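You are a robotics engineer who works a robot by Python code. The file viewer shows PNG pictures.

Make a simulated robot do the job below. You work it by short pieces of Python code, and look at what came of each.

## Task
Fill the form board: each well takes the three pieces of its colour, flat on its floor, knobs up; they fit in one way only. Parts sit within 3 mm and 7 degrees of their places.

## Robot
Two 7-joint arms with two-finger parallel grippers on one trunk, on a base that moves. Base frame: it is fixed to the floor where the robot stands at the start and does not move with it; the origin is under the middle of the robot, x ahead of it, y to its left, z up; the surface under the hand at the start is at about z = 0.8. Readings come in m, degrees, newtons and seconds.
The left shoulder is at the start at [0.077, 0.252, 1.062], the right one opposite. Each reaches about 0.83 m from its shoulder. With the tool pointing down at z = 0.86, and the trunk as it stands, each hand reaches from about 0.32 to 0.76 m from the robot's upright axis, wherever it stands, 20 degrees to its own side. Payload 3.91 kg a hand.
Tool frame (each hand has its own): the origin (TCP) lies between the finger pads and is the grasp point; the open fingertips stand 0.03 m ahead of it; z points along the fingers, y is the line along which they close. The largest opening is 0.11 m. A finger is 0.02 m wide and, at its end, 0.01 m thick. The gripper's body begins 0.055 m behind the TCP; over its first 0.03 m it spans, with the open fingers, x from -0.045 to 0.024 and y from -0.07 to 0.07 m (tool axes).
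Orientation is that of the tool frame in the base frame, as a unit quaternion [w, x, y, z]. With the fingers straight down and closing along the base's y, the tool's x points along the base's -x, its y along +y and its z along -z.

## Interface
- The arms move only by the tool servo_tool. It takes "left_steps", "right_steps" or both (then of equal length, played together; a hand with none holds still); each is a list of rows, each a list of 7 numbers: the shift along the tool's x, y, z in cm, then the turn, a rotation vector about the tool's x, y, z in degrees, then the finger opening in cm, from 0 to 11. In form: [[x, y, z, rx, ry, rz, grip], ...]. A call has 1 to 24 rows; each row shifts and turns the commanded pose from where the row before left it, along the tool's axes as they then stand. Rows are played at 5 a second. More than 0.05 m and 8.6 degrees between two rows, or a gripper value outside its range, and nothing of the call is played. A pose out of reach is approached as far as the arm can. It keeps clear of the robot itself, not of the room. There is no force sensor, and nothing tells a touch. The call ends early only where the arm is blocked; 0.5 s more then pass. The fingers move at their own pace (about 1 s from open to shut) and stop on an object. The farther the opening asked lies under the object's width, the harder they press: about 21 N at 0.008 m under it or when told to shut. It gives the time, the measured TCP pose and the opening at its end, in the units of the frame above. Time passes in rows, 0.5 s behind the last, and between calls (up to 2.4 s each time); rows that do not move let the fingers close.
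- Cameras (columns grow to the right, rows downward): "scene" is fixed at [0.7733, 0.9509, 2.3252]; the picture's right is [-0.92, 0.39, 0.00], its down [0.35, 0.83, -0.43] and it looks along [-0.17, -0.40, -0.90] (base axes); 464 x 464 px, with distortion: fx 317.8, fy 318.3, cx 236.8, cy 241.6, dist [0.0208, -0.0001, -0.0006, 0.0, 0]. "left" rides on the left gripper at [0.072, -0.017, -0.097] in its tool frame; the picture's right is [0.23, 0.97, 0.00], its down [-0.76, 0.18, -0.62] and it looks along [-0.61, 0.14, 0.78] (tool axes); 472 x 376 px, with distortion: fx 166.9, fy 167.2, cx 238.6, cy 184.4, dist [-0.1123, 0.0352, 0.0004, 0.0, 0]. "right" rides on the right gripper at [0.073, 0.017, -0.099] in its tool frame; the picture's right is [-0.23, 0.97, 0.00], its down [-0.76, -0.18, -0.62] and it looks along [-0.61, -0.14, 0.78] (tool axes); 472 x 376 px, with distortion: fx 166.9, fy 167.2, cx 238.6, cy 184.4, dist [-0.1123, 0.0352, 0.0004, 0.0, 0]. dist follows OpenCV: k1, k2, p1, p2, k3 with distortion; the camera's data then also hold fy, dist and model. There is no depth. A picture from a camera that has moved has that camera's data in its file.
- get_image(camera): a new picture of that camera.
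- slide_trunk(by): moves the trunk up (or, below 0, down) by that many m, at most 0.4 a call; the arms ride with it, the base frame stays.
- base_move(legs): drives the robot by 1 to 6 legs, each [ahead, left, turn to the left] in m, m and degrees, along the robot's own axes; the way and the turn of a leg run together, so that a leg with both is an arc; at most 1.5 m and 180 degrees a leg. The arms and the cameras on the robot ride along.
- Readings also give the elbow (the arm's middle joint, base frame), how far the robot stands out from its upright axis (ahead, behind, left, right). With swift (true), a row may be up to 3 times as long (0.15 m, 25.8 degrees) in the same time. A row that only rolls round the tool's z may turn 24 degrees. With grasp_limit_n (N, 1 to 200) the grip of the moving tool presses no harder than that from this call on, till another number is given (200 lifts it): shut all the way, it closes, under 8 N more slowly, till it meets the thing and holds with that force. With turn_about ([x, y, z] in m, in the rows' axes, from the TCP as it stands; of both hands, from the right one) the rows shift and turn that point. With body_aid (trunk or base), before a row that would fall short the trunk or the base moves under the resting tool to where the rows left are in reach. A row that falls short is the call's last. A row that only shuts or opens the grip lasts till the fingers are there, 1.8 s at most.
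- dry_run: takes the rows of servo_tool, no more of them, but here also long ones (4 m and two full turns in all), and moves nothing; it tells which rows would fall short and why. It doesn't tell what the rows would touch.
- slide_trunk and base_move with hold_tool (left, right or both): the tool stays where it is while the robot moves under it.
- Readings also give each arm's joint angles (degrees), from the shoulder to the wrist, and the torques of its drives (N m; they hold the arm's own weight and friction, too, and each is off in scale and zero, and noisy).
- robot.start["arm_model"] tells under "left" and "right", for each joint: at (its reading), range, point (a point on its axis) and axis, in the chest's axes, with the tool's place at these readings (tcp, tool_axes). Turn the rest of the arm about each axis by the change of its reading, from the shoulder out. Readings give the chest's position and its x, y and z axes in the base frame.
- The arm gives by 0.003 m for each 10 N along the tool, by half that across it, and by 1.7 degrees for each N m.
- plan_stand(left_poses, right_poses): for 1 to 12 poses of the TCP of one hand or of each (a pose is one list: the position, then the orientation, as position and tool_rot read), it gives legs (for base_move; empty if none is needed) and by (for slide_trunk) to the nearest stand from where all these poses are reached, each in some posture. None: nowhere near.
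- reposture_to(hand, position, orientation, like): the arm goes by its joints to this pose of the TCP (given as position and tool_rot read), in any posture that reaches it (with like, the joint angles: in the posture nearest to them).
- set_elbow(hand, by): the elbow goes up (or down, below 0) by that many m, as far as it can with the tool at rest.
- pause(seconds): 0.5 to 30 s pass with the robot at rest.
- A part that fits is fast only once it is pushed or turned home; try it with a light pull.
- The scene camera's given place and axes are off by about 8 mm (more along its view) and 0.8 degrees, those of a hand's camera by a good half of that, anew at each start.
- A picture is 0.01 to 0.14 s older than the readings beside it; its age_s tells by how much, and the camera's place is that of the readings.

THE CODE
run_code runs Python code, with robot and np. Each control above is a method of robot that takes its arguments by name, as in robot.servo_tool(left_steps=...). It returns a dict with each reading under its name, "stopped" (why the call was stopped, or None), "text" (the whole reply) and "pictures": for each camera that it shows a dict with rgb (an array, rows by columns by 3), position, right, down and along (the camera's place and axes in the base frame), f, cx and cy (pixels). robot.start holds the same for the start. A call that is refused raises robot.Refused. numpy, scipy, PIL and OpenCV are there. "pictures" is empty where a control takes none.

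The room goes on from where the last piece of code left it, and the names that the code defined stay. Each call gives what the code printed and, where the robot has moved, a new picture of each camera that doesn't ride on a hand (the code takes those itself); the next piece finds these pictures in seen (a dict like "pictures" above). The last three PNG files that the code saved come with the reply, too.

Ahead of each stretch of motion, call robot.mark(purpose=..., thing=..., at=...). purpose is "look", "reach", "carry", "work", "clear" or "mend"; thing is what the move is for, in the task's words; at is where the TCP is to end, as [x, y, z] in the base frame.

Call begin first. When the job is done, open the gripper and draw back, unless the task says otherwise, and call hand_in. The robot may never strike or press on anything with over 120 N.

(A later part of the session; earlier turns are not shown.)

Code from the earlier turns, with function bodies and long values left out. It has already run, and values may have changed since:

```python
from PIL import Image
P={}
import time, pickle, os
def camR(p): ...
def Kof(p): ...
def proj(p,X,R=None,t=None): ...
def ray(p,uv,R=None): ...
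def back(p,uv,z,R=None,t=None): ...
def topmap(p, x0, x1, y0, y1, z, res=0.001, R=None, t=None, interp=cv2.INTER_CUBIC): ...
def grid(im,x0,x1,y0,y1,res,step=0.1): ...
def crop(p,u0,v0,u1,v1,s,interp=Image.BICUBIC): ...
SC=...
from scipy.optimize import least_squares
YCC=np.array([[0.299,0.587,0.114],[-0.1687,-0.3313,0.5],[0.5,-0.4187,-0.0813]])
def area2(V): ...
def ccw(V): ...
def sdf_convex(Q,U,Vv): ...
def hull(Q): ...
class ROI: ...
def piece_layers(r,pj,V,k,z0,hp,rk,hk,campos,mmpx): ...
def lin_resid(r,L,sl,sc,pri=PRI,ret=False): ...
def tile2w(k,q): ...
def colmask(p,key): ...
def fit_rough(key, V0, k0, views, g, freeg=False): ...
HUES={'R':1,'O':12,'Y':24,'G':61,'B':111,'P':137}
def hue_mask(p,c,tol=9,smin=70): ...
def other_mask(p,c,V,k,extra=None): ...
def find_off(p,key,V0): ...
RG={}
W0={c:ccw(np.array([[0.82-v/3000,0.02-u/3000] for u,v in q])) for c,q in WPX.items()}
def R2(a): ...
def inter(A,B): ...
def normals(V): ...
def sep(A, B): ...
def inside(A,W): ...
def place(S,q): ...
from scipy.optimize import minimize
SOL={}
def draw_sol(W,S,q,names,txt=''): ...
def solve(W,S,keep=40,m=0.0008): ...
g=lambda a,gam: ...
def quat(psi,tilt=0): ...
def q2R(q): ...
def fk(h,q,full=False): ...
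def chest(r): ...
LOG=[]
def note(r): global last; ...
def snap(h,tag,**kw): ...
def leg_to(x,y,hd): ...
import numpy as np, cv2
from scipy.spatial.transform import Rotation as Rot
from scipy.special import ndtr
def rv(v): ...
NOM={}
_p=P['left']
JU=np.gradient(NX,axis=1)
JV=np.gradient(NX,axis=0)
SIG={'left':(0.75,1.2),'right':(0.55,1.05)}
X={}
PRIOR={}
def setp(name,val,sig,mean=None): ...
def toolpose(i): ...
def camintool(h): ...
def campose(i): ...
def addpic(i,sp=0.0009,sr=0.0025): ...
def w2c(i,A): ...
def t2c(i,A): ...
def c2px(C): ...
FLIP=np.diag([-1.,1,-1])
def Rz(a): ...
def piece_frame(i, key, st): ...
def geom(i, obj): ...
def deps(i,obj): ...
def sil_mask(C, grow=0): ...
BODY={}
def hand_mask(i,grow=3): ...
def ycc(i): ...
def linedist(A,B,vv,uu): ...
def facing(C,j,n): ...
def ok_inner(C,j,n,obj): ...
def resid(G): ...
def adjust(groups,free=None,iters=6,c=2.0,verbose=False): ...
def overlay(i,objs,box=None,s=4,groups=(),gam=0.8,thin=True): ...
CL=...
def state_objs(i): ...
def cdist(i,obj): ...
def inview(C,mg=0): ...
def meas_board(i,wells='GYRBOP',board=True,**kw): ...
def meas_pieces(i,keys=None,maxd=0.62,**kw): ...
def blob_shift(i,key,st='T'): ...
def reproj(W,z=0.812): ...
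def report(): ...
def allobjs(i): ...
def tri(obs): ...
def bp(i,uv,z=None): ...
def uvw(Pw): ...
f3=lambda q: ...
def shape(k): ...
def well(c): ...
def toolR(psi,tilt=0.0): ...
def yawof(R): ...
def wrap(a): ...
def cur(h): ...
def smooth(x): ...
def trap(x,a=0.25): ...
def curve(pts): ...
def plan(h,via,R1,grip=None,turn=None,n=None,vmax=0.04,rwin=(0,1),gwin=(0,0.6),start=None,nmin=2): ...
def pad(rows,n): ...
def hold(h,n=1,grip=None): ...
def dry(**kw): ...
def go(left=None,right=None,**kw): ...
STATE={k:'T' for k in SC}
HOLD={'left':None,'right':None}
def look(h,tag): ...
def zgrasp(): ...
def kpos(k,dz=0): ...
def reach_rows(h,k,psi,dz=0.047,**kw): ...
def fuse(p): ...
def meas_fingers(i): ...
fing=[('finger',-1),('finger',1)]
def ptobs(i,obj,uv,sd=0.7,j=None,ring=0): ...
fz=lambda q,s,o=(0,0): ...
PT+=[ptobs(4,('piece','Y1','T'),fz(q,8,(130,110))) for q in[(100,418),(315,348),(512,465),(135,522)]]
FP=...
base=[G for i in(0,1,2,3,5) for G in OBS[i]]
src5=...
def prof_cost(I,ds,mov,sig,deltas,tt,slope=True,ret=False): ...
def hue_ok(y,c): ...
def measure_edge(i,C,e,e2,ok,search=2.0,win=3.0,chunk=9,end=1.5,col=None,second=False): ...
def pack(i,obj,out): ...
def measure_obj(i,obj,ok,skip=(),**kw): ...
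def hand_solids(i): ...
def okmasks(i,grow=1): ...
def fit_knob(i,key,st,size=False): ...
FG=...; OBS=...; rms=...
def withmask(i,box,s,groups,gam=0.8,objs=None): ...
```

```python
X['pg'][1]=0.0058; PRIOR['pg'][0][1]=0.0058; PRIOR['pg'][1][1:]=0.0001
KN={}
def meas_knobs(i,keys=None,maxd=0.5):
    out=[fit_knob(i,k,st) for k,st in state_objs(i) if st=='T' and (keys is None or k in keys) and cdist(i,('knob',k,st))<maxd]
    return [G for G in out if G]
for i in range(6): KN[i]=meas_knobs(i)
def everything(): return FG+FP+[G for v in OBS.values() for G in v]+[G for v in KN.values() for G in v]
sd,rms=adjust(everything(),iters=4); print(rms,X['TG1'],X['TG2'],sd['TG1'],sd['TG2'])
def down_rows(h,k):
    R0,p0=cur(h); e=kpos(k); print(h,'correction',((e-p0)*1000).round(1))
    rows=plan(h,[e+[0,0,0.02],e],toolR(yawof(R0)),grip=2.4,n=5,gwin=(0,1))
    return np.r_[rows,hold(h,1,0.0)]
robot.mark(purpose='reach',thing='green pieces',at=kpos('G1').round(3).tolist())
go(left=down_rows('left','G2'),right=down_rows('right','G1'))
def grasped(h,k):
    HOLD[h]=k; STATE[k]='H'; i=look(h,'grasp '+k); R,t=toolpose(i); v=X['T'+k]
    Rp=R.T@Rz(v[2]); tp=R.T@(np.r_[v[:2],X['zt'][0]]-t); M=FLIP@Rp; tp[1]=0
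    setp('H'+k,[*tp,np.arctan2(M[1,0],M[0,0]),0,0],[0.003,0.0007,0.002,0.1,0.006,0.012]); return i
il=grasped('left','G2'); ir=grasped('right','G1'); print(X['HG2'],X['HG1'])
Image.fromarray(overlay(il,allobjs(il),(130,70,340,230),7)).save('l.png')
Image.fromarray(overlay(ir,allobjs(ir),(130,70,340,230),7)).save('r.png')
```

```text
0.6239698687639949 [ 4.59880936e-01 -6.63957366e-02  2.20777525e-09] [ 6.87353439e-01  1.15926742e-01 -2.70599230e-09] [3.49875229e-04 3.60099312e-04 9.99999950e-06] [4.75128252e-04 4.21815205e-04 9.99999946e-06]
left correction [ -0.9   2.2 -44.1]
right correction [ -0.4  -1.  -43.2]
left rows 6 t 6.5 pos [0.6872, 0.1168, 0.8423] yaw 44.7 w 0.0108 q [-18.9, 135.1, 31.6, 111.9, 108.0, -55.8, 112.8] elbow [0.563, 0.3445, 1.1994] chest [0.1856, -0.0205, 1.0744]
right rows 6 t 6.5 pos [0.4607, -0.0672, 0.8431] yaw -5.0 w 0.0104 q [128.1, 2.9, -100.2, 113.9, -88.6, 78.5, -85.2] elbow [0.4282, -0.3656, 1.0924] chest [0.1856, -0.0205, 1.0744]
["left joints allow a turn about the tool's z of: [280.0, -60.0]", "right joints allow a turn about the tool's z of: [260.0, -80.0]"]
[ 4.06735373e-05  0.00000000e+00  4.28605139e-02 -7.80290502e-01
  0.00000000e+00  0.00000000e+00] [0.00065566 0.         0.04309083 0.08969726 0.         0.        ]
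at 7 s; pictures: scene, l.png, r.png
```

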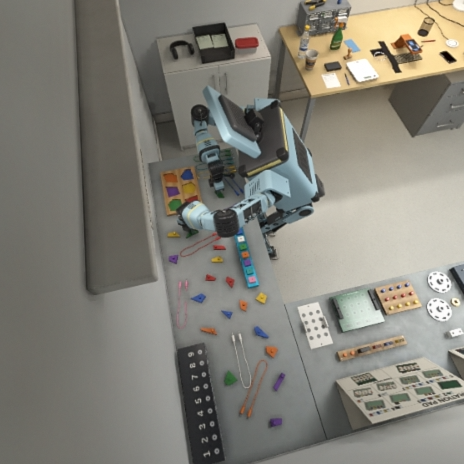

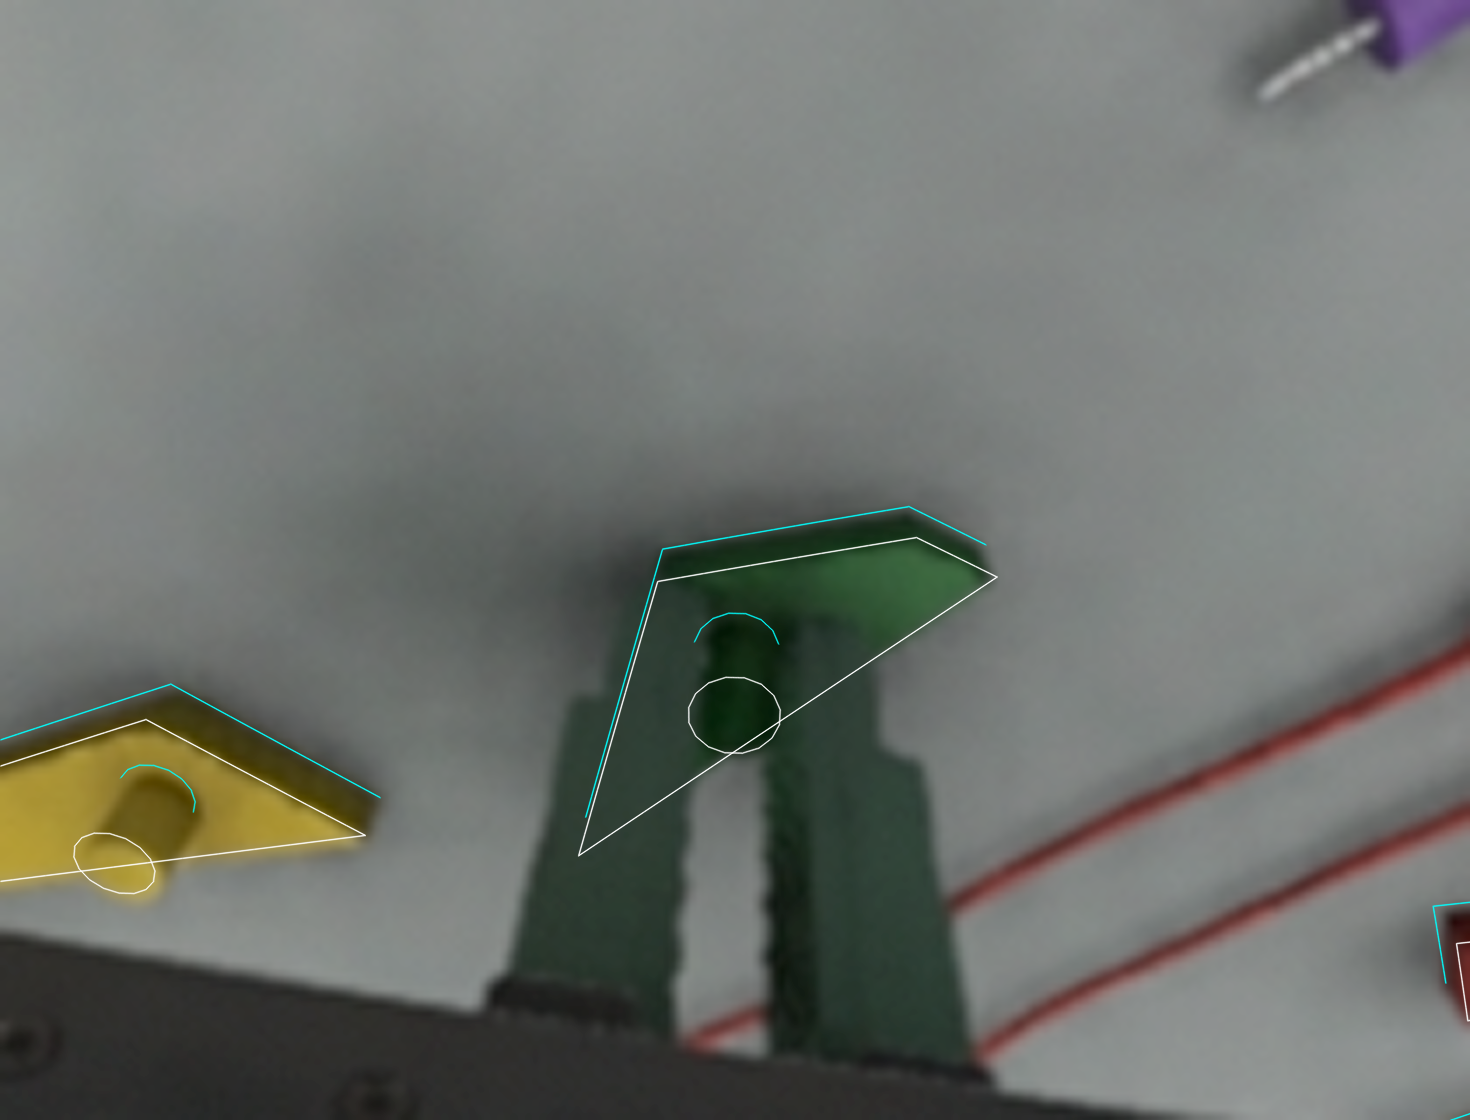

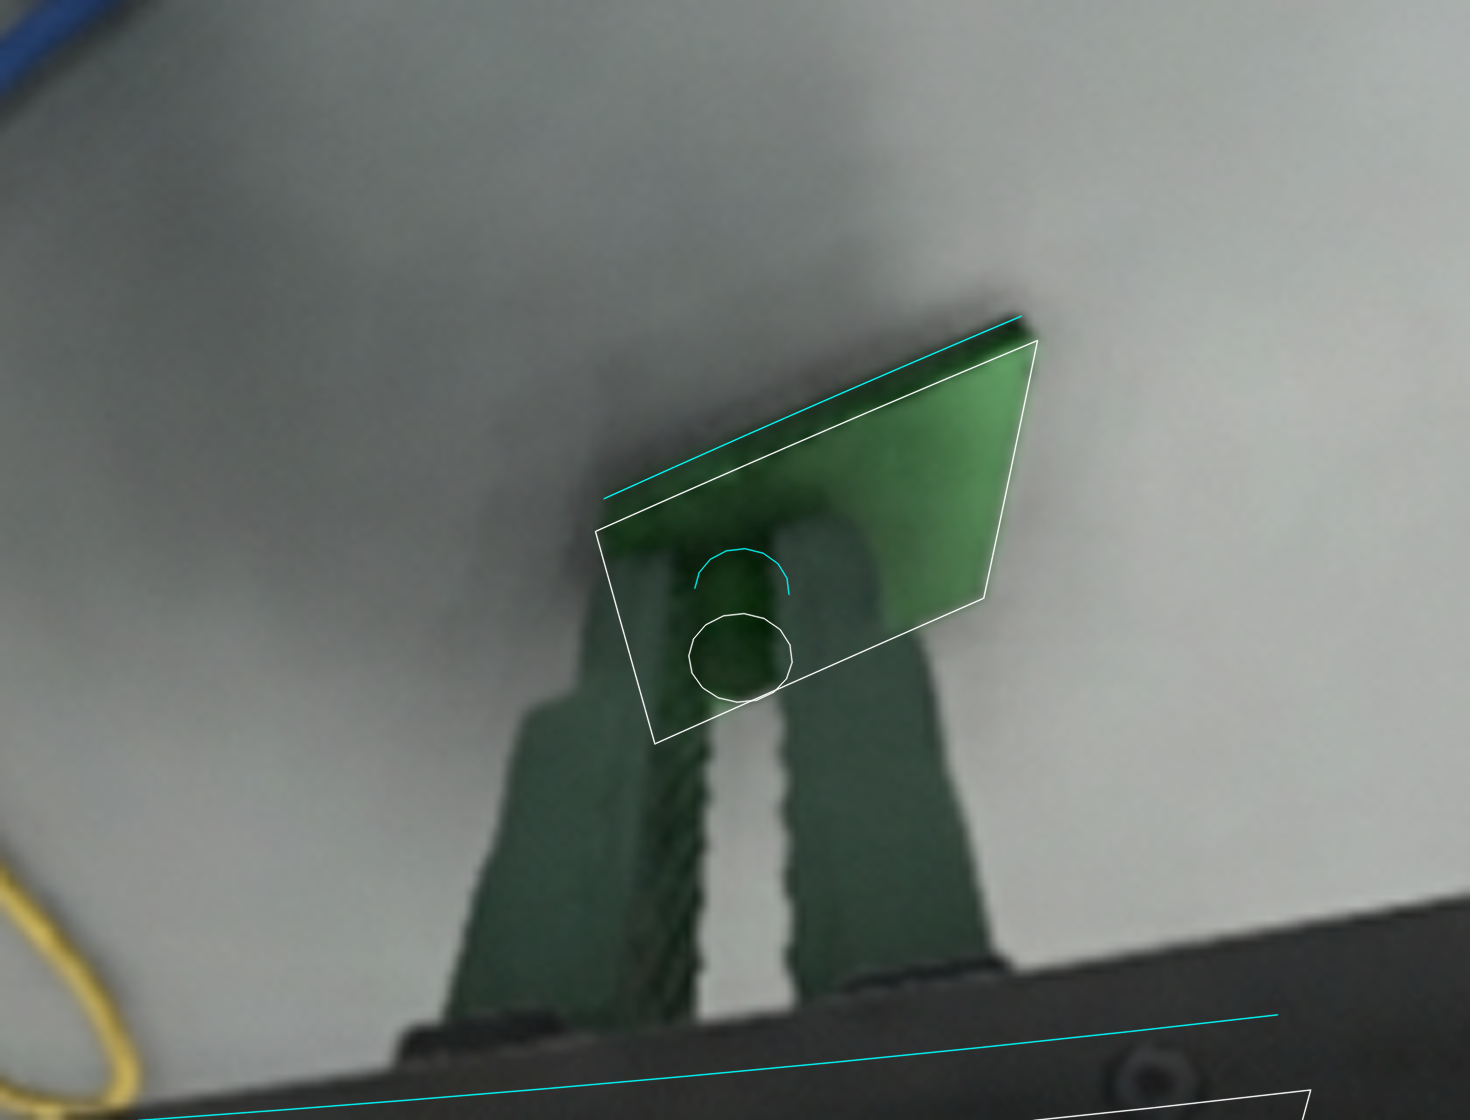

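```python
TIES={}
def tie_grasp(i,k):
    def fn():
        R,t=toolpose(i); v=X['H'+k]; Rp=R@rv([v[4],v[5],0])@FLIP@Rz(v[3]); pw=t+R@v[:3]; T=X['T'+k]
        d=R.T@(pw-np.r_[T[:2],X['zt'][0]])
        return np.array([(pw[2]-X['zt'][0])/0.0002,Rp[0,2]/0.003,Rp[1,2]/0.003,d[0]/0.0005,d[1]/0.002,(np.arctan2(Rp[1,0],Rp[0,0])-T[2])/0.03])
    TIES['grasp'+k]=dict(fn=fn,deps=['pose%d'%i,'H'+k,'T'+k,'zt'])
def everything(): return FG+FP+[G for v in OBS.values() for G in v]+[G for v in KN.values() for G in v]+list(TIES.values())
def measure(i,srch=1.5,maxd=0.5,**kw): OBS[i]=meas_board(i,search=srch,**kw)+meas_pieces(i,search=srch,maxd=maxd)
def local(ids,extra=(),steps=(2.5,1.5)):
    global sd
    free=['pose%d'%i for i in ids]+list(extra)
    for s in steps:
        for i in ids: measure(i,s)
        gs=[G for G in everything() if any(d in free for d in (G['deps'] if 'deps' in G else deps(G['i'],G['obj'])))]
        sd,rms=adjust(gs,free,iters=4)
    for i in ids: print('pic',i,LOG[i]['tag'],'n',sum(len(G['a']) for G in OBS[i]),'rms %.2f'%rms,'dev',(X['pose%d'%i][:3]*1000).round(2),np.degrees(X['pose%d'%i][3:]).round(2),'sd',(sd['pose%d'%i][:3]*1000).round(2))
def showH(k):
    v=X['H'+k]; s=sd.get('H'+k,np.zeros(6)); print('H'+k,(v[:3]*1000).round(2),np.degrees(v[3:]).round(2),'sd',(s[:3]*1000).round(2),np.degrees(s[3:]).round(2))
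tie_grasp(il,'G2'); tie_grasp(ir,'G1')
local([il,ir],['HG1','HG2'])
sd,rms=adjust(everything(),iters=4); report(); showH('G1'); showH('G2')
for i in OBS: print(i,(X['pose%d'%i][:3]*1000).round(1),np.degrees(X['pose%d'%i][3:]).round(2))
def gaps(c,q,names):
    W=well(c); A=[place(shape(n),qq) for n,qq in zip(names,q)]
    return [inside(a,W).min(1)*1000 for a in A],[sep(A[a],A[b])*1000 for a in range(len(A)) for b in range(a+1,len(A))]
def softsolve(c,names,q0,fixed=(),T=0.0003,extra={}):
    W=well(c); S=[shape(n) for n in names]; fr=[j for j,n in enumerate(names) if n not in fixed]
    def get(x):
        q=np.array(q0,float).copy(); q[fr]+=x.reshape(-1,3)*[1e-3,1e-3,0.03]; return q
    def f(x):
        q=get(x); A=[place(s,qq) for s,qq in zip(S,q)]; r=[inside(A[j],W).ravel()+extra.get(names[j],0) for j in fr]
        for a in range(len(A)):
            for b in range(a+1,len(A)):
                if a in fr or b in fr: r.append(pairgaps(A[a],A[b])+extra.get(names[a],0)+extra.get(names[b],0))
        r=np.concatenate(r); m=r.min(); return (-m+T*np.log(np.exp(-(r-m)/T).sum()))*1000+1e-3*x@x
    return get(minimize(f,np.zeros(3*len(fr)),method='BFGS').x)
def pairgaps(A,B):
    # gaps at the two ends of the stretch along which A and B face each other
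    best=None
    for P_,Q_ in((A,B),(B,A)):
        n=normals(P_); D=((Q_[None]-P_[:,None])*n[:,None]).sum(-1); j=D.min(1).argmax()
        if best is None or D[j].min()>best[0]: best=(D[j].min(),P_,Q_,j,n[j])
    _,P_,Q_,j,n=best; nq=normals(Q_); k=(nq@n).argmin()
    a,b=P_[j],P_[(j+1)%len(P_)]; c_,d_=Q_[k],Q_[(k+1)%len(Q_)]; t=(b-a)/np.linalg.norm(b-a)
    if nq[k]@n>-0.9: return np.array([best[0]]*2)
    s0,s1=(d_-a)@t,(c_-a)@t; lo,hi=max(0,s0),min((b-a)@t,s1)
    if hi<lo: return np.array([best[0]]*2)
    return np.array([(d_-a)@n+((c_-d_)@n)*(s-s0)/(s1-s0) for s in(lo,hi)])
Q={}
for c in 'GYRBOP':
    for j in range(3): Q[c+str(j+1)]=SOL[c][0][1][j].copy()
rows=[]
for c in 'GYRBOP':
    names=[c+str(i) for i in (1,2,3)]; q=softsolve(c,names,[Q[n] for n in names])
    gw,gp=gaps(c,q,names); print(c,[x[x<4].round(1).tolist() for x in gw],np.round(gp,1))
    rows.append(draw_sol(well(c),[shape(n) for n in names],q,names))
    for n,qq in zip(names,q): Q[n]=qq
Image.fromarray(np.vstack([np.hstack(rows[:3]),np.hstack(rows[3:])])).resize((1440,960),Image.BICUBIC).save('a.png')
Image.fromarray(overlay(il,allobjs(il),(130,70,340,230),7,OBS[il])).save('l.png')
Image.fromarray(overlay(ir,allobjs(ir),(130,70,340,230),7,OBS[ir])).save('r.png')
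```

```text
pic 8 grasp G2 n 70 rms 0.71 dev [ 0.59 -1.23 -0.47] [-0.01 -0.02  0.06] sd [0.16 0.12 0.05]
pic 9 grasp G1 n 25 rms 0.71 dev [ 0.62 -0.1  -0.86] [-0.02 -0.03  0.  ] sd [0.47 0.74 0.58]
left [10.26  1.   -7.97] [-0.14 -0.08 -0.19] [0.19 0.16 0.21 0.04 0.06 0.05]
right [-3.92  0.64  0.88] [-0.28 -0.07 -0.2 ] [0.2  0.17 0.22 0.05 0.08 0.06]
zt [799.81] [0.41]
bz [17.24 10.12] [0.11 0.25]
pg [ 9.72  5.8  15.98] [0.07 0.1  0.1 ]
fg [9.59 0.7 ] [0.09 0.06]
HG1 [1.490e+00 3.000e-02 4.242e+01] [5.   0.06 0.08] sd [0.33 0.25 0.66] [0.24 0.19 0.2 ]
HG2 [-0.12 -0.28 42.48] [-4.553e+01  1.400e-01 -4.000e-02] sd [0.38 0.35 0.32] [0.44 0.16 0.19]
0 [0.2 0.7 0.7] [-0.08  0.03  0.03]
1 [ 0.5 -0.   0.3] [ 0.02 -0.01  0.07]
2 [0.8 0.8 0.7] [-0.1  -0.01  0.05]
3 [ 0.9 -0.8  0.3] [-0.06 -0.02  0.02]
4 [ 0.5 -0.8 -0.5] [-0.    0.    0.05]
5 [ 1.1 -0.7 -1. ] [-0.    0.08 -0.  ]
8 [ 0.4 -1.  -0.3] [-0.01 -0.02  0.06]
9 [ 0.5 -0.1 -0.6] [-0.02 -0.01  0.  ]
G [[-1.3, -2.1, -1.4], [-1.8, -1.8, 3.5, 0.9], [-1.0, -2.1, -2.0]] [ 2.8 -2.1 -2. ]
Y [[-0.1, -0.2, 0.1], [-0.1, 0.8, -0.4], [-0.3, -0.4]] [ 1.  -0.3 -0.5]
R [[0.3, 0.3, 0.4], [0.7, 0.4], [0.5, 1.8]] [0.6 0.5 0.7]
B [[1.4, 0.4, 0.4], [0.3, 0.6], [-0.1, -0.2, 1.0, -0.3]] [0.3 0.3 0.3]
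O [[0.2, 0.2], [1.5, 0.3, 0.1], [0.8, 0.2, 0.2]] [0.1 0.1 0.1]
P [[2.0, -0.2], [1.5, -0.5, 0.8], [-0.5, -0.2]] [ 0.  -0.1 -0.4]
at 7 s; pictures: a.png, l.png, r.png
```

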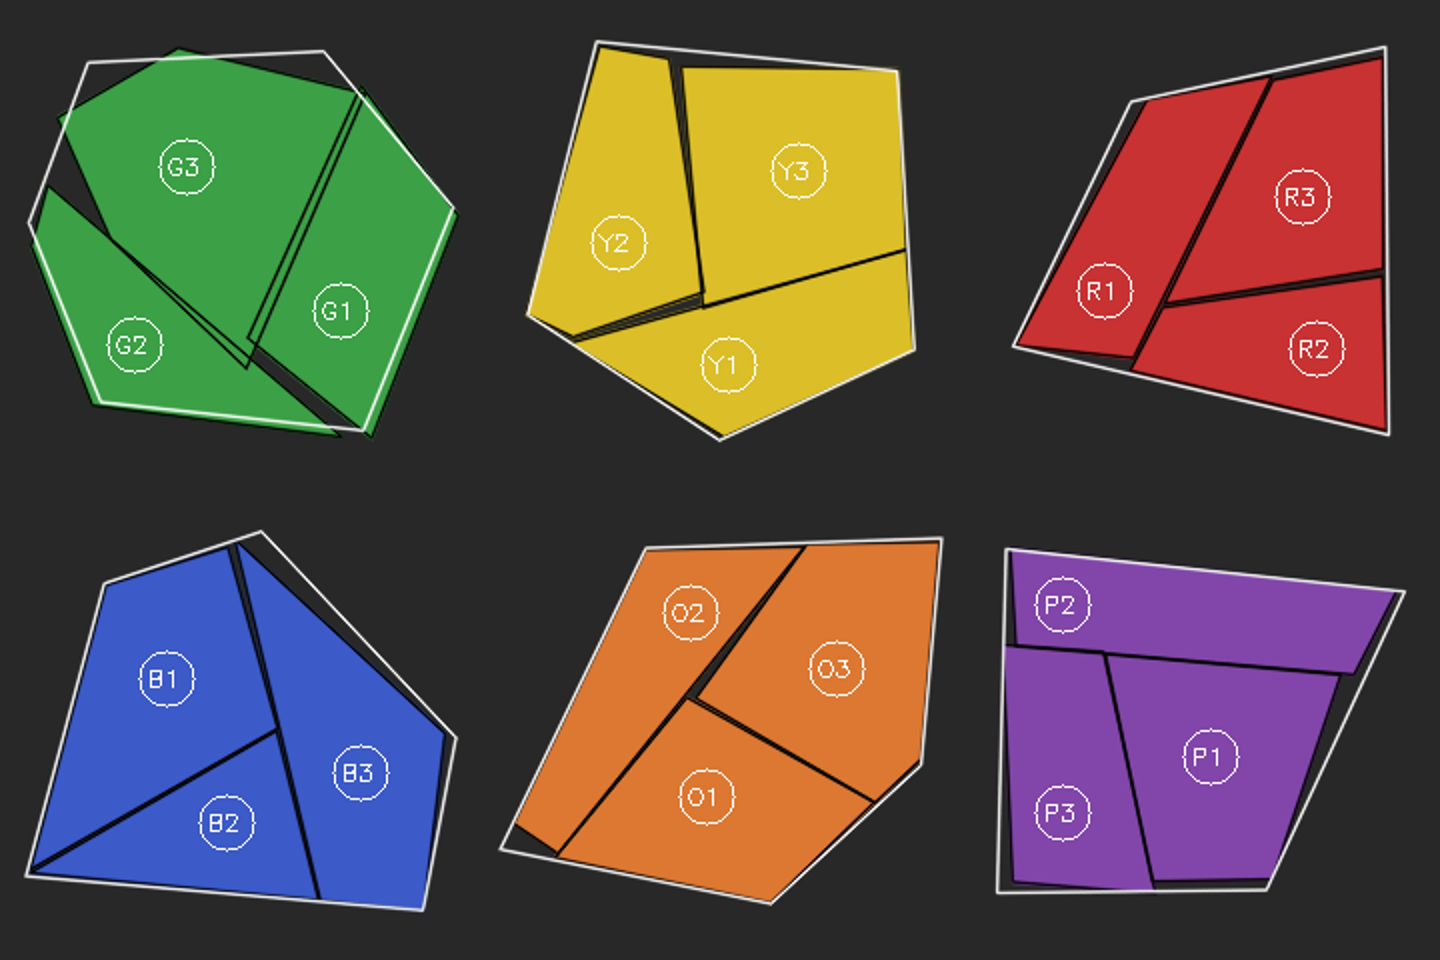

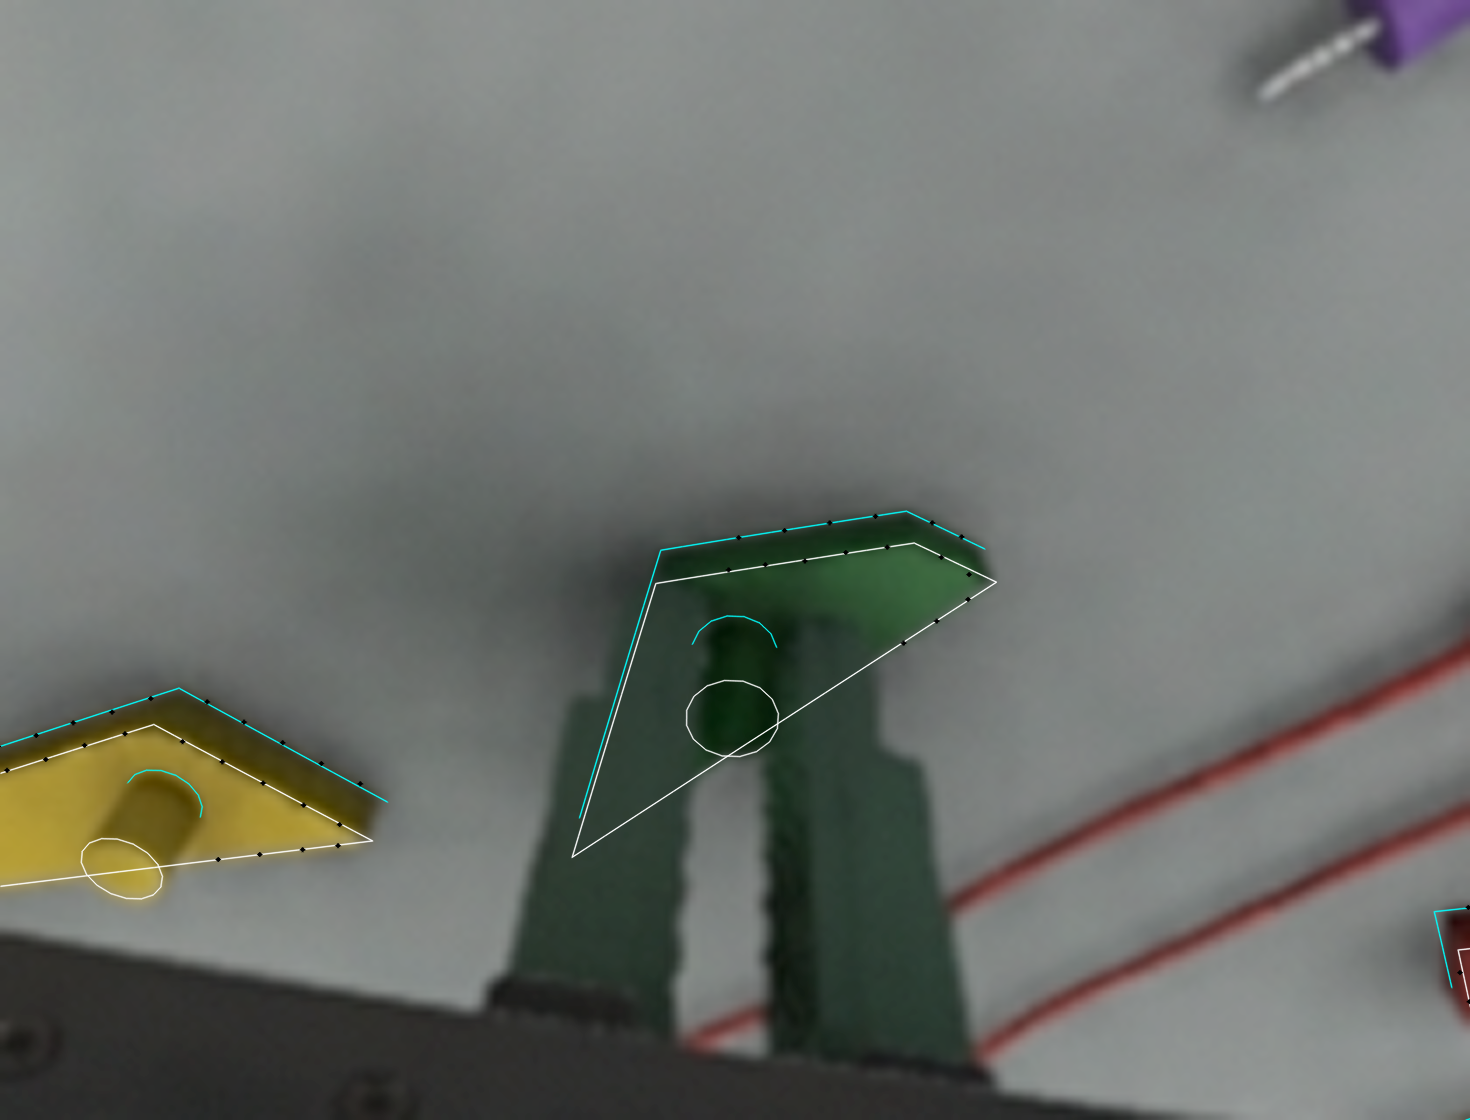

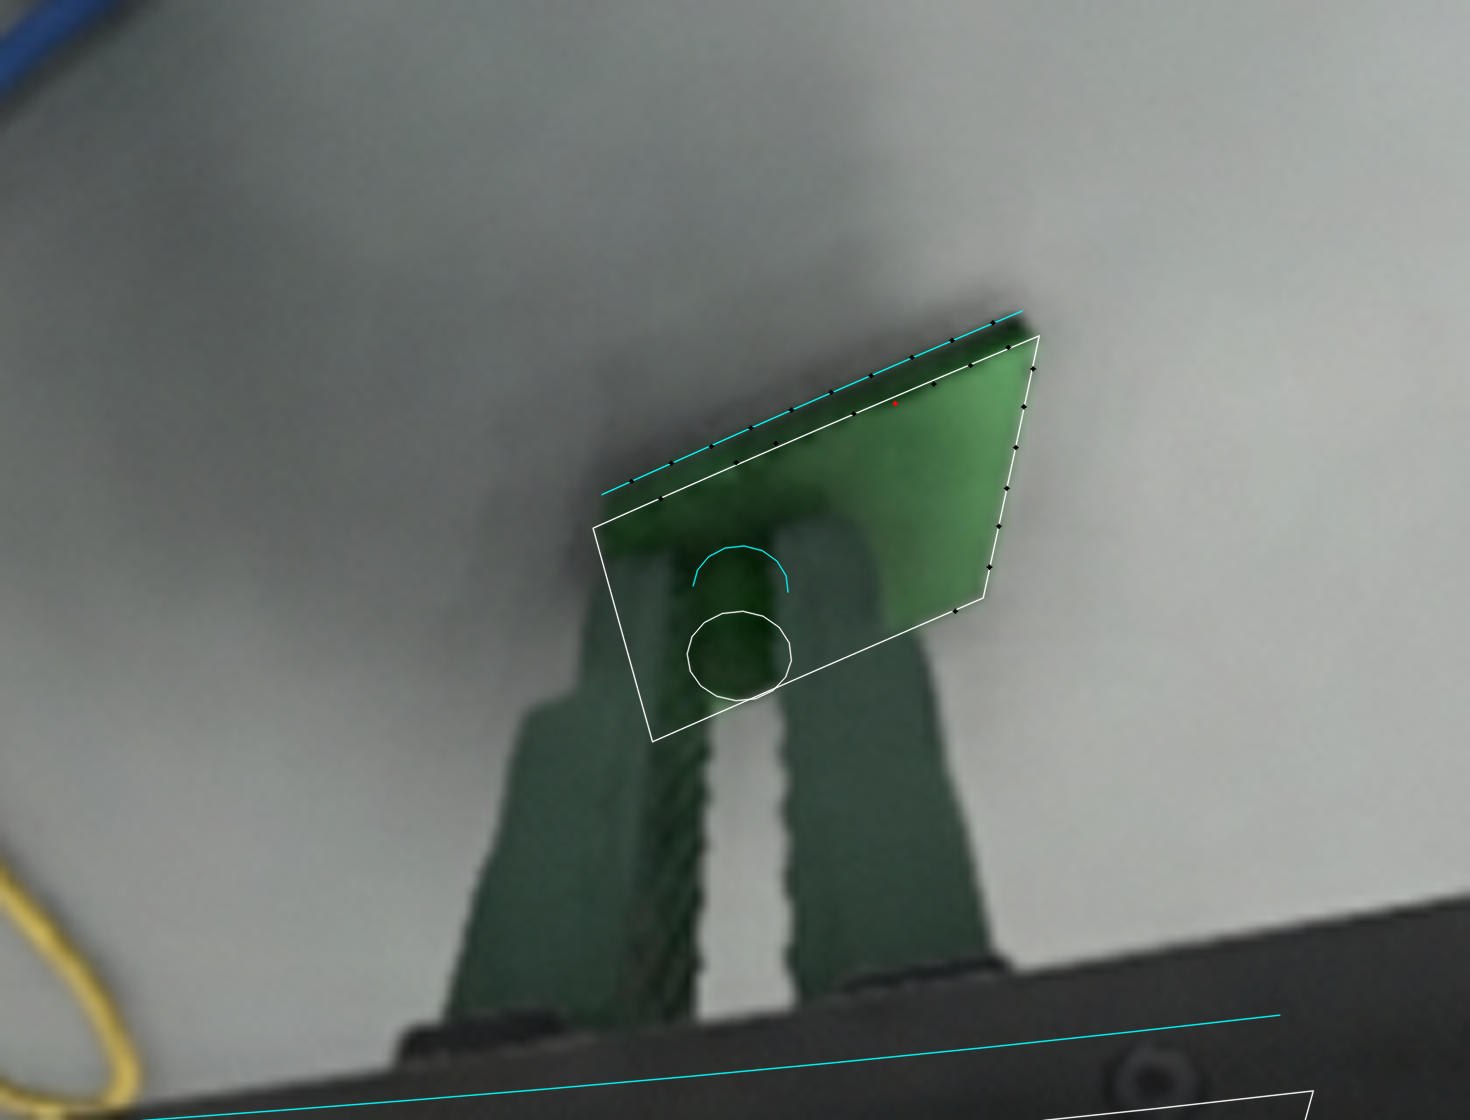

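```python
def profile(i,obj,e,t0=0.25,t1=0.75,w=6):
    C=geom(i,obj); n=len(C)//2; A,B=C[e[0]],C[e[1]]; vv,uu=np.nonzero(~hand_mask(i,2))
    a,b=c2px(A),c2px(B); t=((np.c_[uu,vv]-a)@(b-a))/np.sum((b-a)**2); d=linedist(A,B,vv,uu)
    cc=c2px(C[:n].mean(0)); s=-np.sign(linedist(A,B,np.array([int(cc[1])]),np.array([int(cc[0])])))[0]; d=d*s
    g=(t>t0)&(t<t1)&(np.abs(d)<w); return d[g],ycc(i)[vv[g],uu[g]]
def plot(items,fn):
    ims=[]
    for ttl,(d,I) in items:
        im=np.full((300,360,3),255,np.uint8); cv2.line(im,(180,0),(180,300),(0,0,0),1)
        for k in range(-6,7): cv2.line(im,(180+30*k,290),(180+30*k,300),(0,0,0),1)
        ch=np.hypot(I[:,1],I[:,2])
        for x,y,c in zip(d,I[:,0],ch):
            cv2.circle(im,(int(180+30*x),int(290-1.5*y)),2,(0,0,0),-1); cv2.circle(im,(int(180+30*x),int(290-3.5*c)),2,(255,0,0),-1)
        cv2.putText(im,ttl,(3,14),0,0.45,(0,0,255),1); ims.append(im)
    while len(ims)%4: ims.append(ims[0]*0+255)
    Image.fromarray(np.vstack([np.hstack(ims[k:k+4]) for k in range(0,len(ims),4)])).save(fn)
it=[]
for i,obj in[(9,('piece','G1','H')),(5,('piece','G1','T')),(8,('piece','Y1','T')),(4,('piece','R1','T'))]:
    C=geom(i,obj); n=len(C)//2
    for j in range(n): it.append(('%d %s e%d %s'%(i,obj[1],j,'side' if facing(C,j,n) else ''),profile(i,obj,(j,(j+1)%n),0.15,0.85)))
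plot(it,'a.png')
crop(LOG[9],240,105,300,165,18,Image.NEAREST).save('b.png')
```

```text
at 7 s; pictures: a.png, b.png
```

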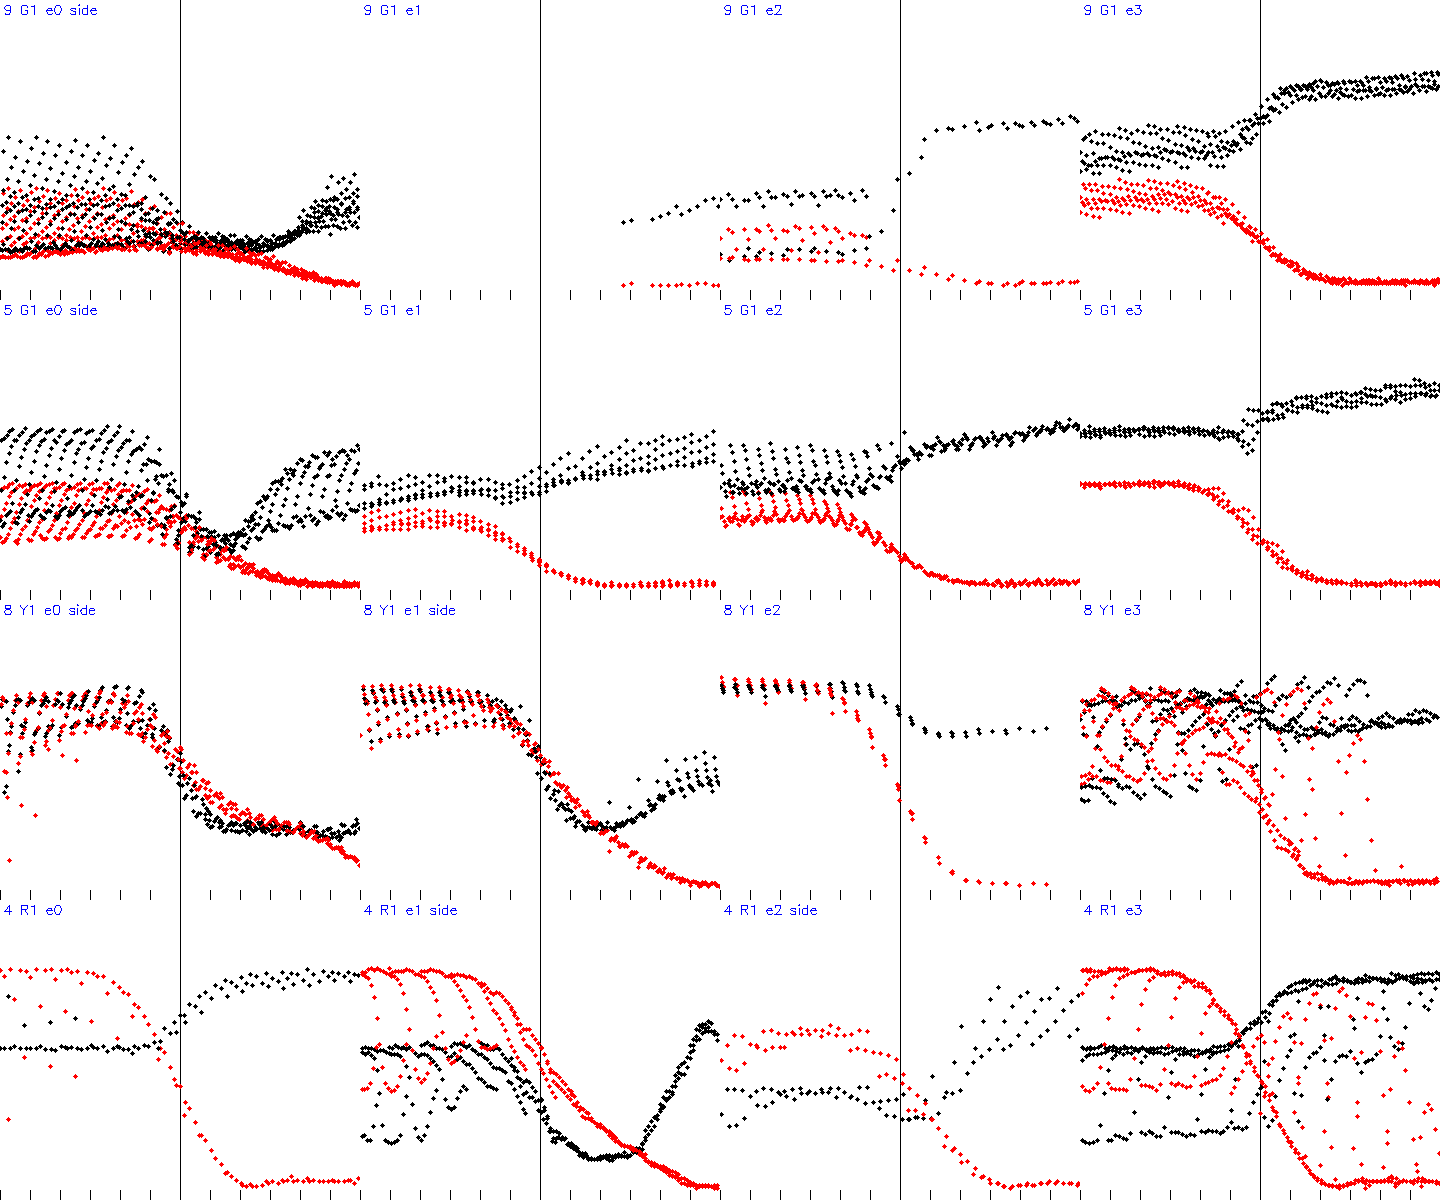

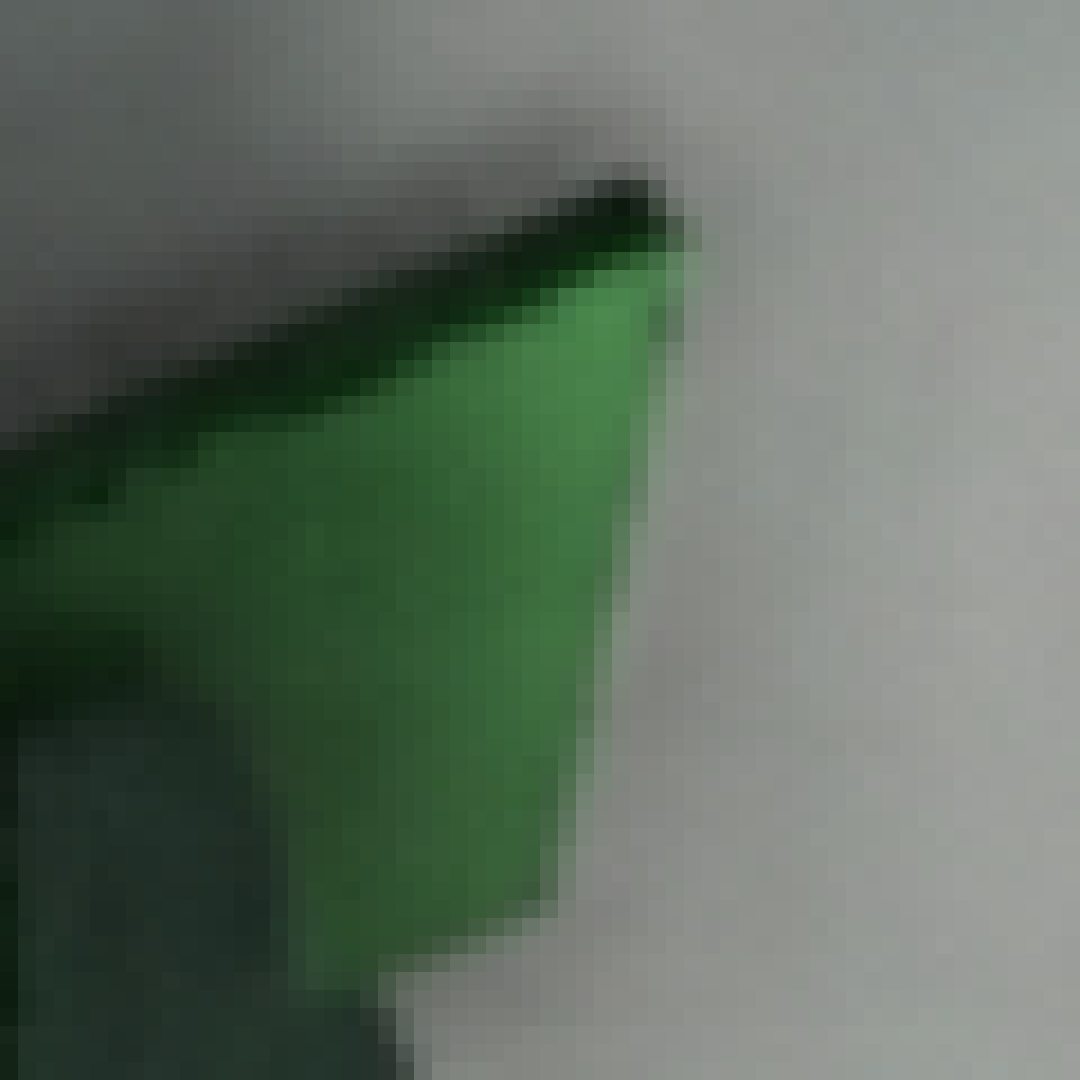

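```python
LONG={'G':'G2','Y':'Y1','R':'R1','B':'B3','O':'O2','P':'P2'}
def clip_lines(lines):
    # lines: (n,d,tag), inside is n.x<=d
    c=np.array([0.65,-0.17]); V=[c+np.array(x)*0.5 for x in[(1,1),(-1,1),(-1,-1),(1,-1)]]; tags=[None]*4
    for n,d,tag in lines:
        V2=[];T2=[]
        for j in range(len(V)):
            a,b=V[j],V[(j+1)%len(V)]; da,db=n@a-d,n@b-d
            if da<=0: V2.append(a); T2.append(tags[j])
            if (da<=0)!=(db<=0):
                V2.append(a+(b-a)*da/(da-db)); T2.append(tag if da<=0 else tags[j])
        V,tags=V2,T2
    return np.array(V),tags
def lines_of(c,sides):
    W=well(c); nw=normals(W); gw,gc=X['gap']; L=[(nw[k],nw[k]@W[k]-gw,('w',k)) for k in range(len(W))]; C=X['C'+c]; c0=CEN[c]
    for m,s in enumerate(sides):
        if s: n=np.array([np.cos(C[2*m]),np.sin(C[2*m])]); L.append((s*n,s*(n@c0+C[2*m+1])-gc,('c',m)))
    return L
CEN={c:well(c).mean(0) for c in W0}; setp('gap',[0.0008,0.0004],0.0007); SIDES={}; TOPO={}
def facing_edge(A,B):
    n=normals(A); D=((B[None]-A[:,None])*n[:,None]).sum(-1); j=D.min(1).argmax(); return n[j],A[j]
for c in W0:
    l=LONG[c]; o=[c+str(j) for j in(1,2,3) if c+str(j)!=l]; A={n:place(shape(n),Q[n]) for n in[l]+o}
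    n1,a1=facing_edge(A[l],np.r_[A[o[0]],A[o[1]]]); n2,a2=facing_edge(A[o[0]],A[o[1]])
    setp('C'+c,[np.arctan2(n1[1],n1[0]),n1@(a1-CEN[c])+0.0004,np.arctan2(n2[1],n2[0]),n2@(a2-CEN[c])+0.0004],[0.2,0.01,0.2,0.01])
    SIDES[l]=(1,0); SIDES[o[0]]=(-1,1); SIDES[o[1]]=(-1,-1)
    for n in[l]+o:
        V,tags=clip_lines(lines_of(c,SIDES[n])); print(n,len(shape(n)),len(V),(np.linalg.norm(np.roll(V,-1,0)-V,axis=1)*1000).round(1),(np.linalg.norm(np.roll(A[n],-1,0)-A[n],axis=1)*1000).round(1))
```

```text
G2 4 4 [37.9 44.5 73.1  8.1] [12.7 34.1 50.4 77.5]
G1 4 5 [ 5.8 47.  28.9 55.  23.2] [55.4 31.8 47.7 32.5]
G3 5 5 [ 9.8 46.3 24.3 50.5 55.1] [37.5 59.9 38.5 27.9 26.6]
P2 4 4 [17.7 78.2 18.4 71. ] [19.8 67.9 19.  77.9]
P1 4 4 [22.1 45.6 50.9 46.9] [47.3 46.5 24.  43.1]
P3 4 4 [29.6 46.9 19.  47.9] [20.2 47.5 28.7 49.5]
O2 4 4 [10.1 79.4 31.2 65.4] [31.8 60.8 10.7 78.7]
O1 4 4 [42.8 28.5 42.8 40.9] [41.5 44.  28.8 42.9]
O3 5 5 [10.8 44.4 25.6 38.  42.9] [12.6 43.6 26.5 38.1 41.5]
R1 4 4 [22.4 65.6 28.4 53. ] [25.5 55.7 23.7 62.9]
R2 4 4 [52.  30.8 44.6 14. ] [14.2 52.7 30.9 44.4]
R3 4 4 [44.1 21.3 51.  44.2] [42.4 22.4 49.7 44.3]
Y1 4 4 [34.4 42.  19.4 68.2] [36.2 41.7 20.3 69.9]
Y2 5 5 [ 9.4 27.8 50.3 13.8 55.1] [10.6 27.7 47.2 14.2 55.6]
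Y3 4 4 [40.4 34.4 44.4 50. ] [42.3 36.1 43.5 48.5]
B3 4 5 [20.1 34.1 55.8  5.2 72.7] [74.4 20.8 35.8 57.4]
B1 4 4 [37.8 26.2 58.3 56. ] [37.6 25.6 58.8 57. ]
B2 3 3 [56.8 33.6 56.2] [34.9 56.9 58. ]
at 7 s; pictures: none, as the robot has not moved
```

```python
def tie_puzzle(k,sdv=0.00008):
    c=k[0]; A=place(shape(k),X['N'+k]); nA=normals(A); L=lines_of(c,SIDES[k]); asg=[]
    for j in range(len(A)):
        m=(A[j]+A[(j+1)%len(A)])/2
        asg.append(int(np.argmin([np.linalg.norm(nA[j]-n)*0.02+abs(n@m-d) for n,d,_ in L])))
    TOPO[k]=[L[a][2] for a in asg]; asg=np.array(asg)
    def fn():
        L=lines_of(c,SIDES[k]); A=place(shape(k),X['N'+k]); n=np.array([L[a][0] for a in asg]); d=np.array([L[a][1] for a in asg])
        return np.r_[(n*A).sum(1)-d,(n*np.roll(A,-1,0)).sum(1)-d]/sdv
    TIES['puz'+k]=dict(fn=fn,deps=['S'+k,'N'+k,'W'+c,'C'+c,'gap'],hard=True)
for k in SC:
    setp('N'+k,Q[k],[0.02,0.02,0.5])
    if k!='G3': tie_puzzle(k)
print(TOPO)
t0=time.time()
sd,rms=adjust(everything(),iters=5); print(rms,X['gap']*1000,sd['gap']*1000,time.time()-t0)
for s in(2,1.5):
    for i in OBS: measure(i,s,0.62 if i<4 else 0.5)
    sd,rms=adjust(everything(),iters=3); print(rms,X['gap']*1000,sd['gap']*1000,time.time()-t0)
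report()
for k in SC:
    V,tags=clip_lines(lines_of(k[0],SIDES[k])); print(k,len(shape(k)),len(V),(np.linalg.norm(np.roll(V,-1,0)-V,axis=1)*1000).round(1),(sd['N'+k]*[1000,1000,57]).round(2) if 'N'+k in sd else '')
V,tags=clip_lines(lines_of('G',SIDES['G3']))
# G3 on the table: best turn against the scene picture
best=[]
for ang in np.radians([-44,-60,-30,30,100,170,-120]):
    k0=RG['G3'][1]; V0=(V-V.mean(0))@R2(ang).T+RG['G3'][0].mean(0)
    msk=other_mask(P['scene'],'G',RG['G3'][0],k0); q=proj(P['scene'],np.c_[V0,np.full(len(V0),0.8)]); r=ROI(P['scene'],*(q.min(0)-6),*(q.max(0)+8),ss=3,mask=msk)
    f=lambda x:lin_resid(r,piece_layers(r,lambda A:proj(P['scene'],A),(V0-V0.mean(0))@R2(x[2]/30).T+V0.mean(0)+x[:2]/1000,k0+x[3:]/1000,0.8,0.0095,0.0058,0.016,None,4.8),0.6,1.1)
    s=least_squares(f,np.zeros(5),lambda x:np.stack([(f(x+0.15*e)-f(x))/0.15 for e in np.eye(5)],1),max_nfev=30)
    best.append((s.cost,ang+s.x[2]/30,V0.mean(0)+s.x[:2]/1000,k0+s.x[3:]/1000)); print(round(s.cost),np.degrees(best[-1][1]).round(1))
_,ang,cc,kk=min(best,key=lambda z:z[0]); Vt=(V-V.mean(0))@R2(ang).T+cc
x,y=SC['G3']; t=topmap(P['scene'],x-0.06,x+0.06,y-0.06,y+0.06,0.8093,0.00025)[:480,:480].copy(); t=(255*(t/255.)**0.6).astype(np.uint8)
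w2t=lambda W:np.stack([(y+0.06-W[...,1])/0.00025,(x+0.06-W[...,0])/0.00025],-1)
cv2.polylines(t,[np.round(w2t(Vt)*16).astype(np.int32)],True,(255,255,255),1,cv2.LINE_AA,4); cv2.circle(t,tuple(np.round(w2t(kk)).astype(int).tolist()),23,(255,255,255),1)
setp('SG3',Vt-kk,0.003); setp('TG3',np.r_[X['TG3'][:2]+kk-RG['G3'][1],0],[0.005,0.005,1e-5]); setp('NG3',np.r_[V.mean(0)+R2(-ang)@(kk-cc),-ang],[0.02,0.02,0.5]); tie_puzzle('G3')
def draw_all(fn,extra=None):
    rows=[]
    for c in 'GYRBOP':
        names=[c+str(i) for i in (1,2,3)]
        rows.append(cv2.resize(draw_sol(well(c),[shape(n) for n in names],[X[('F' if STATE[n]=='F' else 'N')+n][:3] for n in names],names),None,fx=2,fy=2,interpolation=cv2.INTER_CUBIC))
    Image.fromarray(np.vstack([np.hstack(rows[:3]),np.hstack(rows[3:])])).save(fn)
draw_all('a.png'); Image.fromarray(t).save('b.png')
```

```text
{'G1': [('c', 1), ('c', 0), ('w', 2), ('w', 3)], 'G2': [('w', 5), ('w', 0), ('w', 1), ('c', 0)], 'Y1': [('w', 0), ('w', 1), ('w', 2), ('c', 0)], 'Y2': [('w', 0), ('c', 0), ('c', 1), ('w', 3), ('w', 4)], 'Y3': [('c', 0), ('w', 2), ('w', 3), ('c', 1)], 'R1': [('w', 2), ('w', 3), ('w', 0), ('c', 0)], 'R2': [('c', 0), ('w', 0), ('w', 1), ('c', 1)], 'R3': [('w', 1), ('w', 2), ('c', 0), ('c', 1)], 'B1': [('c', 0), ('w', 3), ('w', 4), ('c', 1)], 'B2': [('c', 0), ('c', 1), ('w', 0)], 'B3': [('c', 0), ('w', 0), ('w', 1), ('w', 2)], 'O1': [('c', 0), ('w', 0), ('w', 1), ('c', 1)], 'O2': [('w', 3), ('w', 4), ('w', 0), ('c', 0)], 'O3': [('w', 1), ('w', 2), ('w', 3), ('c', 0), ('c', 1)], 'P1': [('c', 0), ('c', 1), ('w', 0), ('w', 1)], 'P2': [('w', 3), ('c', 0), ('w', 1), ('w', 2)], 'P3': [('c', 0), ('w', 3), ('w', 0), ('c', 1)]}
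0.6038087160769584 [0.9632202  0.23961739] [0.19977061 0.2181016 ] 3.238229990005493
0.6240456536175861 [1.06226556 0.19555848] [0.19564176 0.21907207] 8.419052600860596
0.6048553970823316 [1.0129995  0.28980557] [0.1991851 0.2187237] 13.341431617736816
left [10.28  0.95 -7.95] [-0.16 -0.09 -0.2 ] [0.19 0.16 0.21 0.04 0.06 0.05]
right [-3.94  0.64  0.86] [-0.28 -0.05 -0.2 ] [0.2  0.17 0.22 0.05 0.08 0.06]
zt [799.81] [0.41]
bz [17.07  9.85] [0.09 0.24]
pg [ 9.76  5.8  15.98] [0.07 0.1  0.1 ]
fg [9.59 0.7 ] [0.09 0.06]
G1 4 5 [ 1.1 47.3 32.5 54.9 31. ] [0.6  0.48 0.95]
G2 4 4 [34.1 50.  77.4 12.8] [0.61 0.56 0.83]
G3 5 5 [ 4.4 50.9 21.5 46.9 55. ] 
Y1 4 4 [36.1 41.6 20.3 69.7] [0.55 0.56 0.56]
Y2 5 5 [ 9.4 28.4 48.8 13.9 54.7] [0.62 0.67 0.96]
Y3 4 4 [41.3 33.7 42.9 48.6] [1.07 1.06 1.1 ]
R1 4 4 [22.6 64.5 25.6 54. ] [0.47 0.55 0.5 ]
R2 4 4 [52.2 32.  45.  14. ] [0.78 0.71 0.81]
R3 4 4 [42.2 22.3 50.1 44.7] [0.62 0.63 0.6 ]
B1 4 4 [37.2 27.8 57.7 56.4] [1.1  1.11 0.96]
B2 3 4 [57.  34.  56.7  1. ] [1.25 1.4  1.57]
B3 4 5 [20.2 34.3 54.9  2.8 72.1] [1.12 1.12 1.65]
O1 4 4 [43.1 27.1 42.5 39.2] [1.09 1.21 1.16]
O2 4 4 [10.1 78.8 31.3 64.7] [1.13 1.23 1.46]
O3 5 5 [12.4 43.7 25.7 39.2 42.6] [1.06 1.12 2.1 ]
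P1 4 4 [23.7 43.7 49.9 46.6] [1.13 1.01 1.8 ]
P2 4 4 [19.4 77.6 17.5 70. ] [1.44 1.1  1.72]
P3 4 4 [27.9 46.6 19.2 48.6] [1.27 1.27 2.47]
7551 -45.9
7546 -46.7
7549 -46.7
8052 73.7
8043 73.7
5125 197.5
7162 -162.0
at 7 s; pictures: a.png, b.png
```

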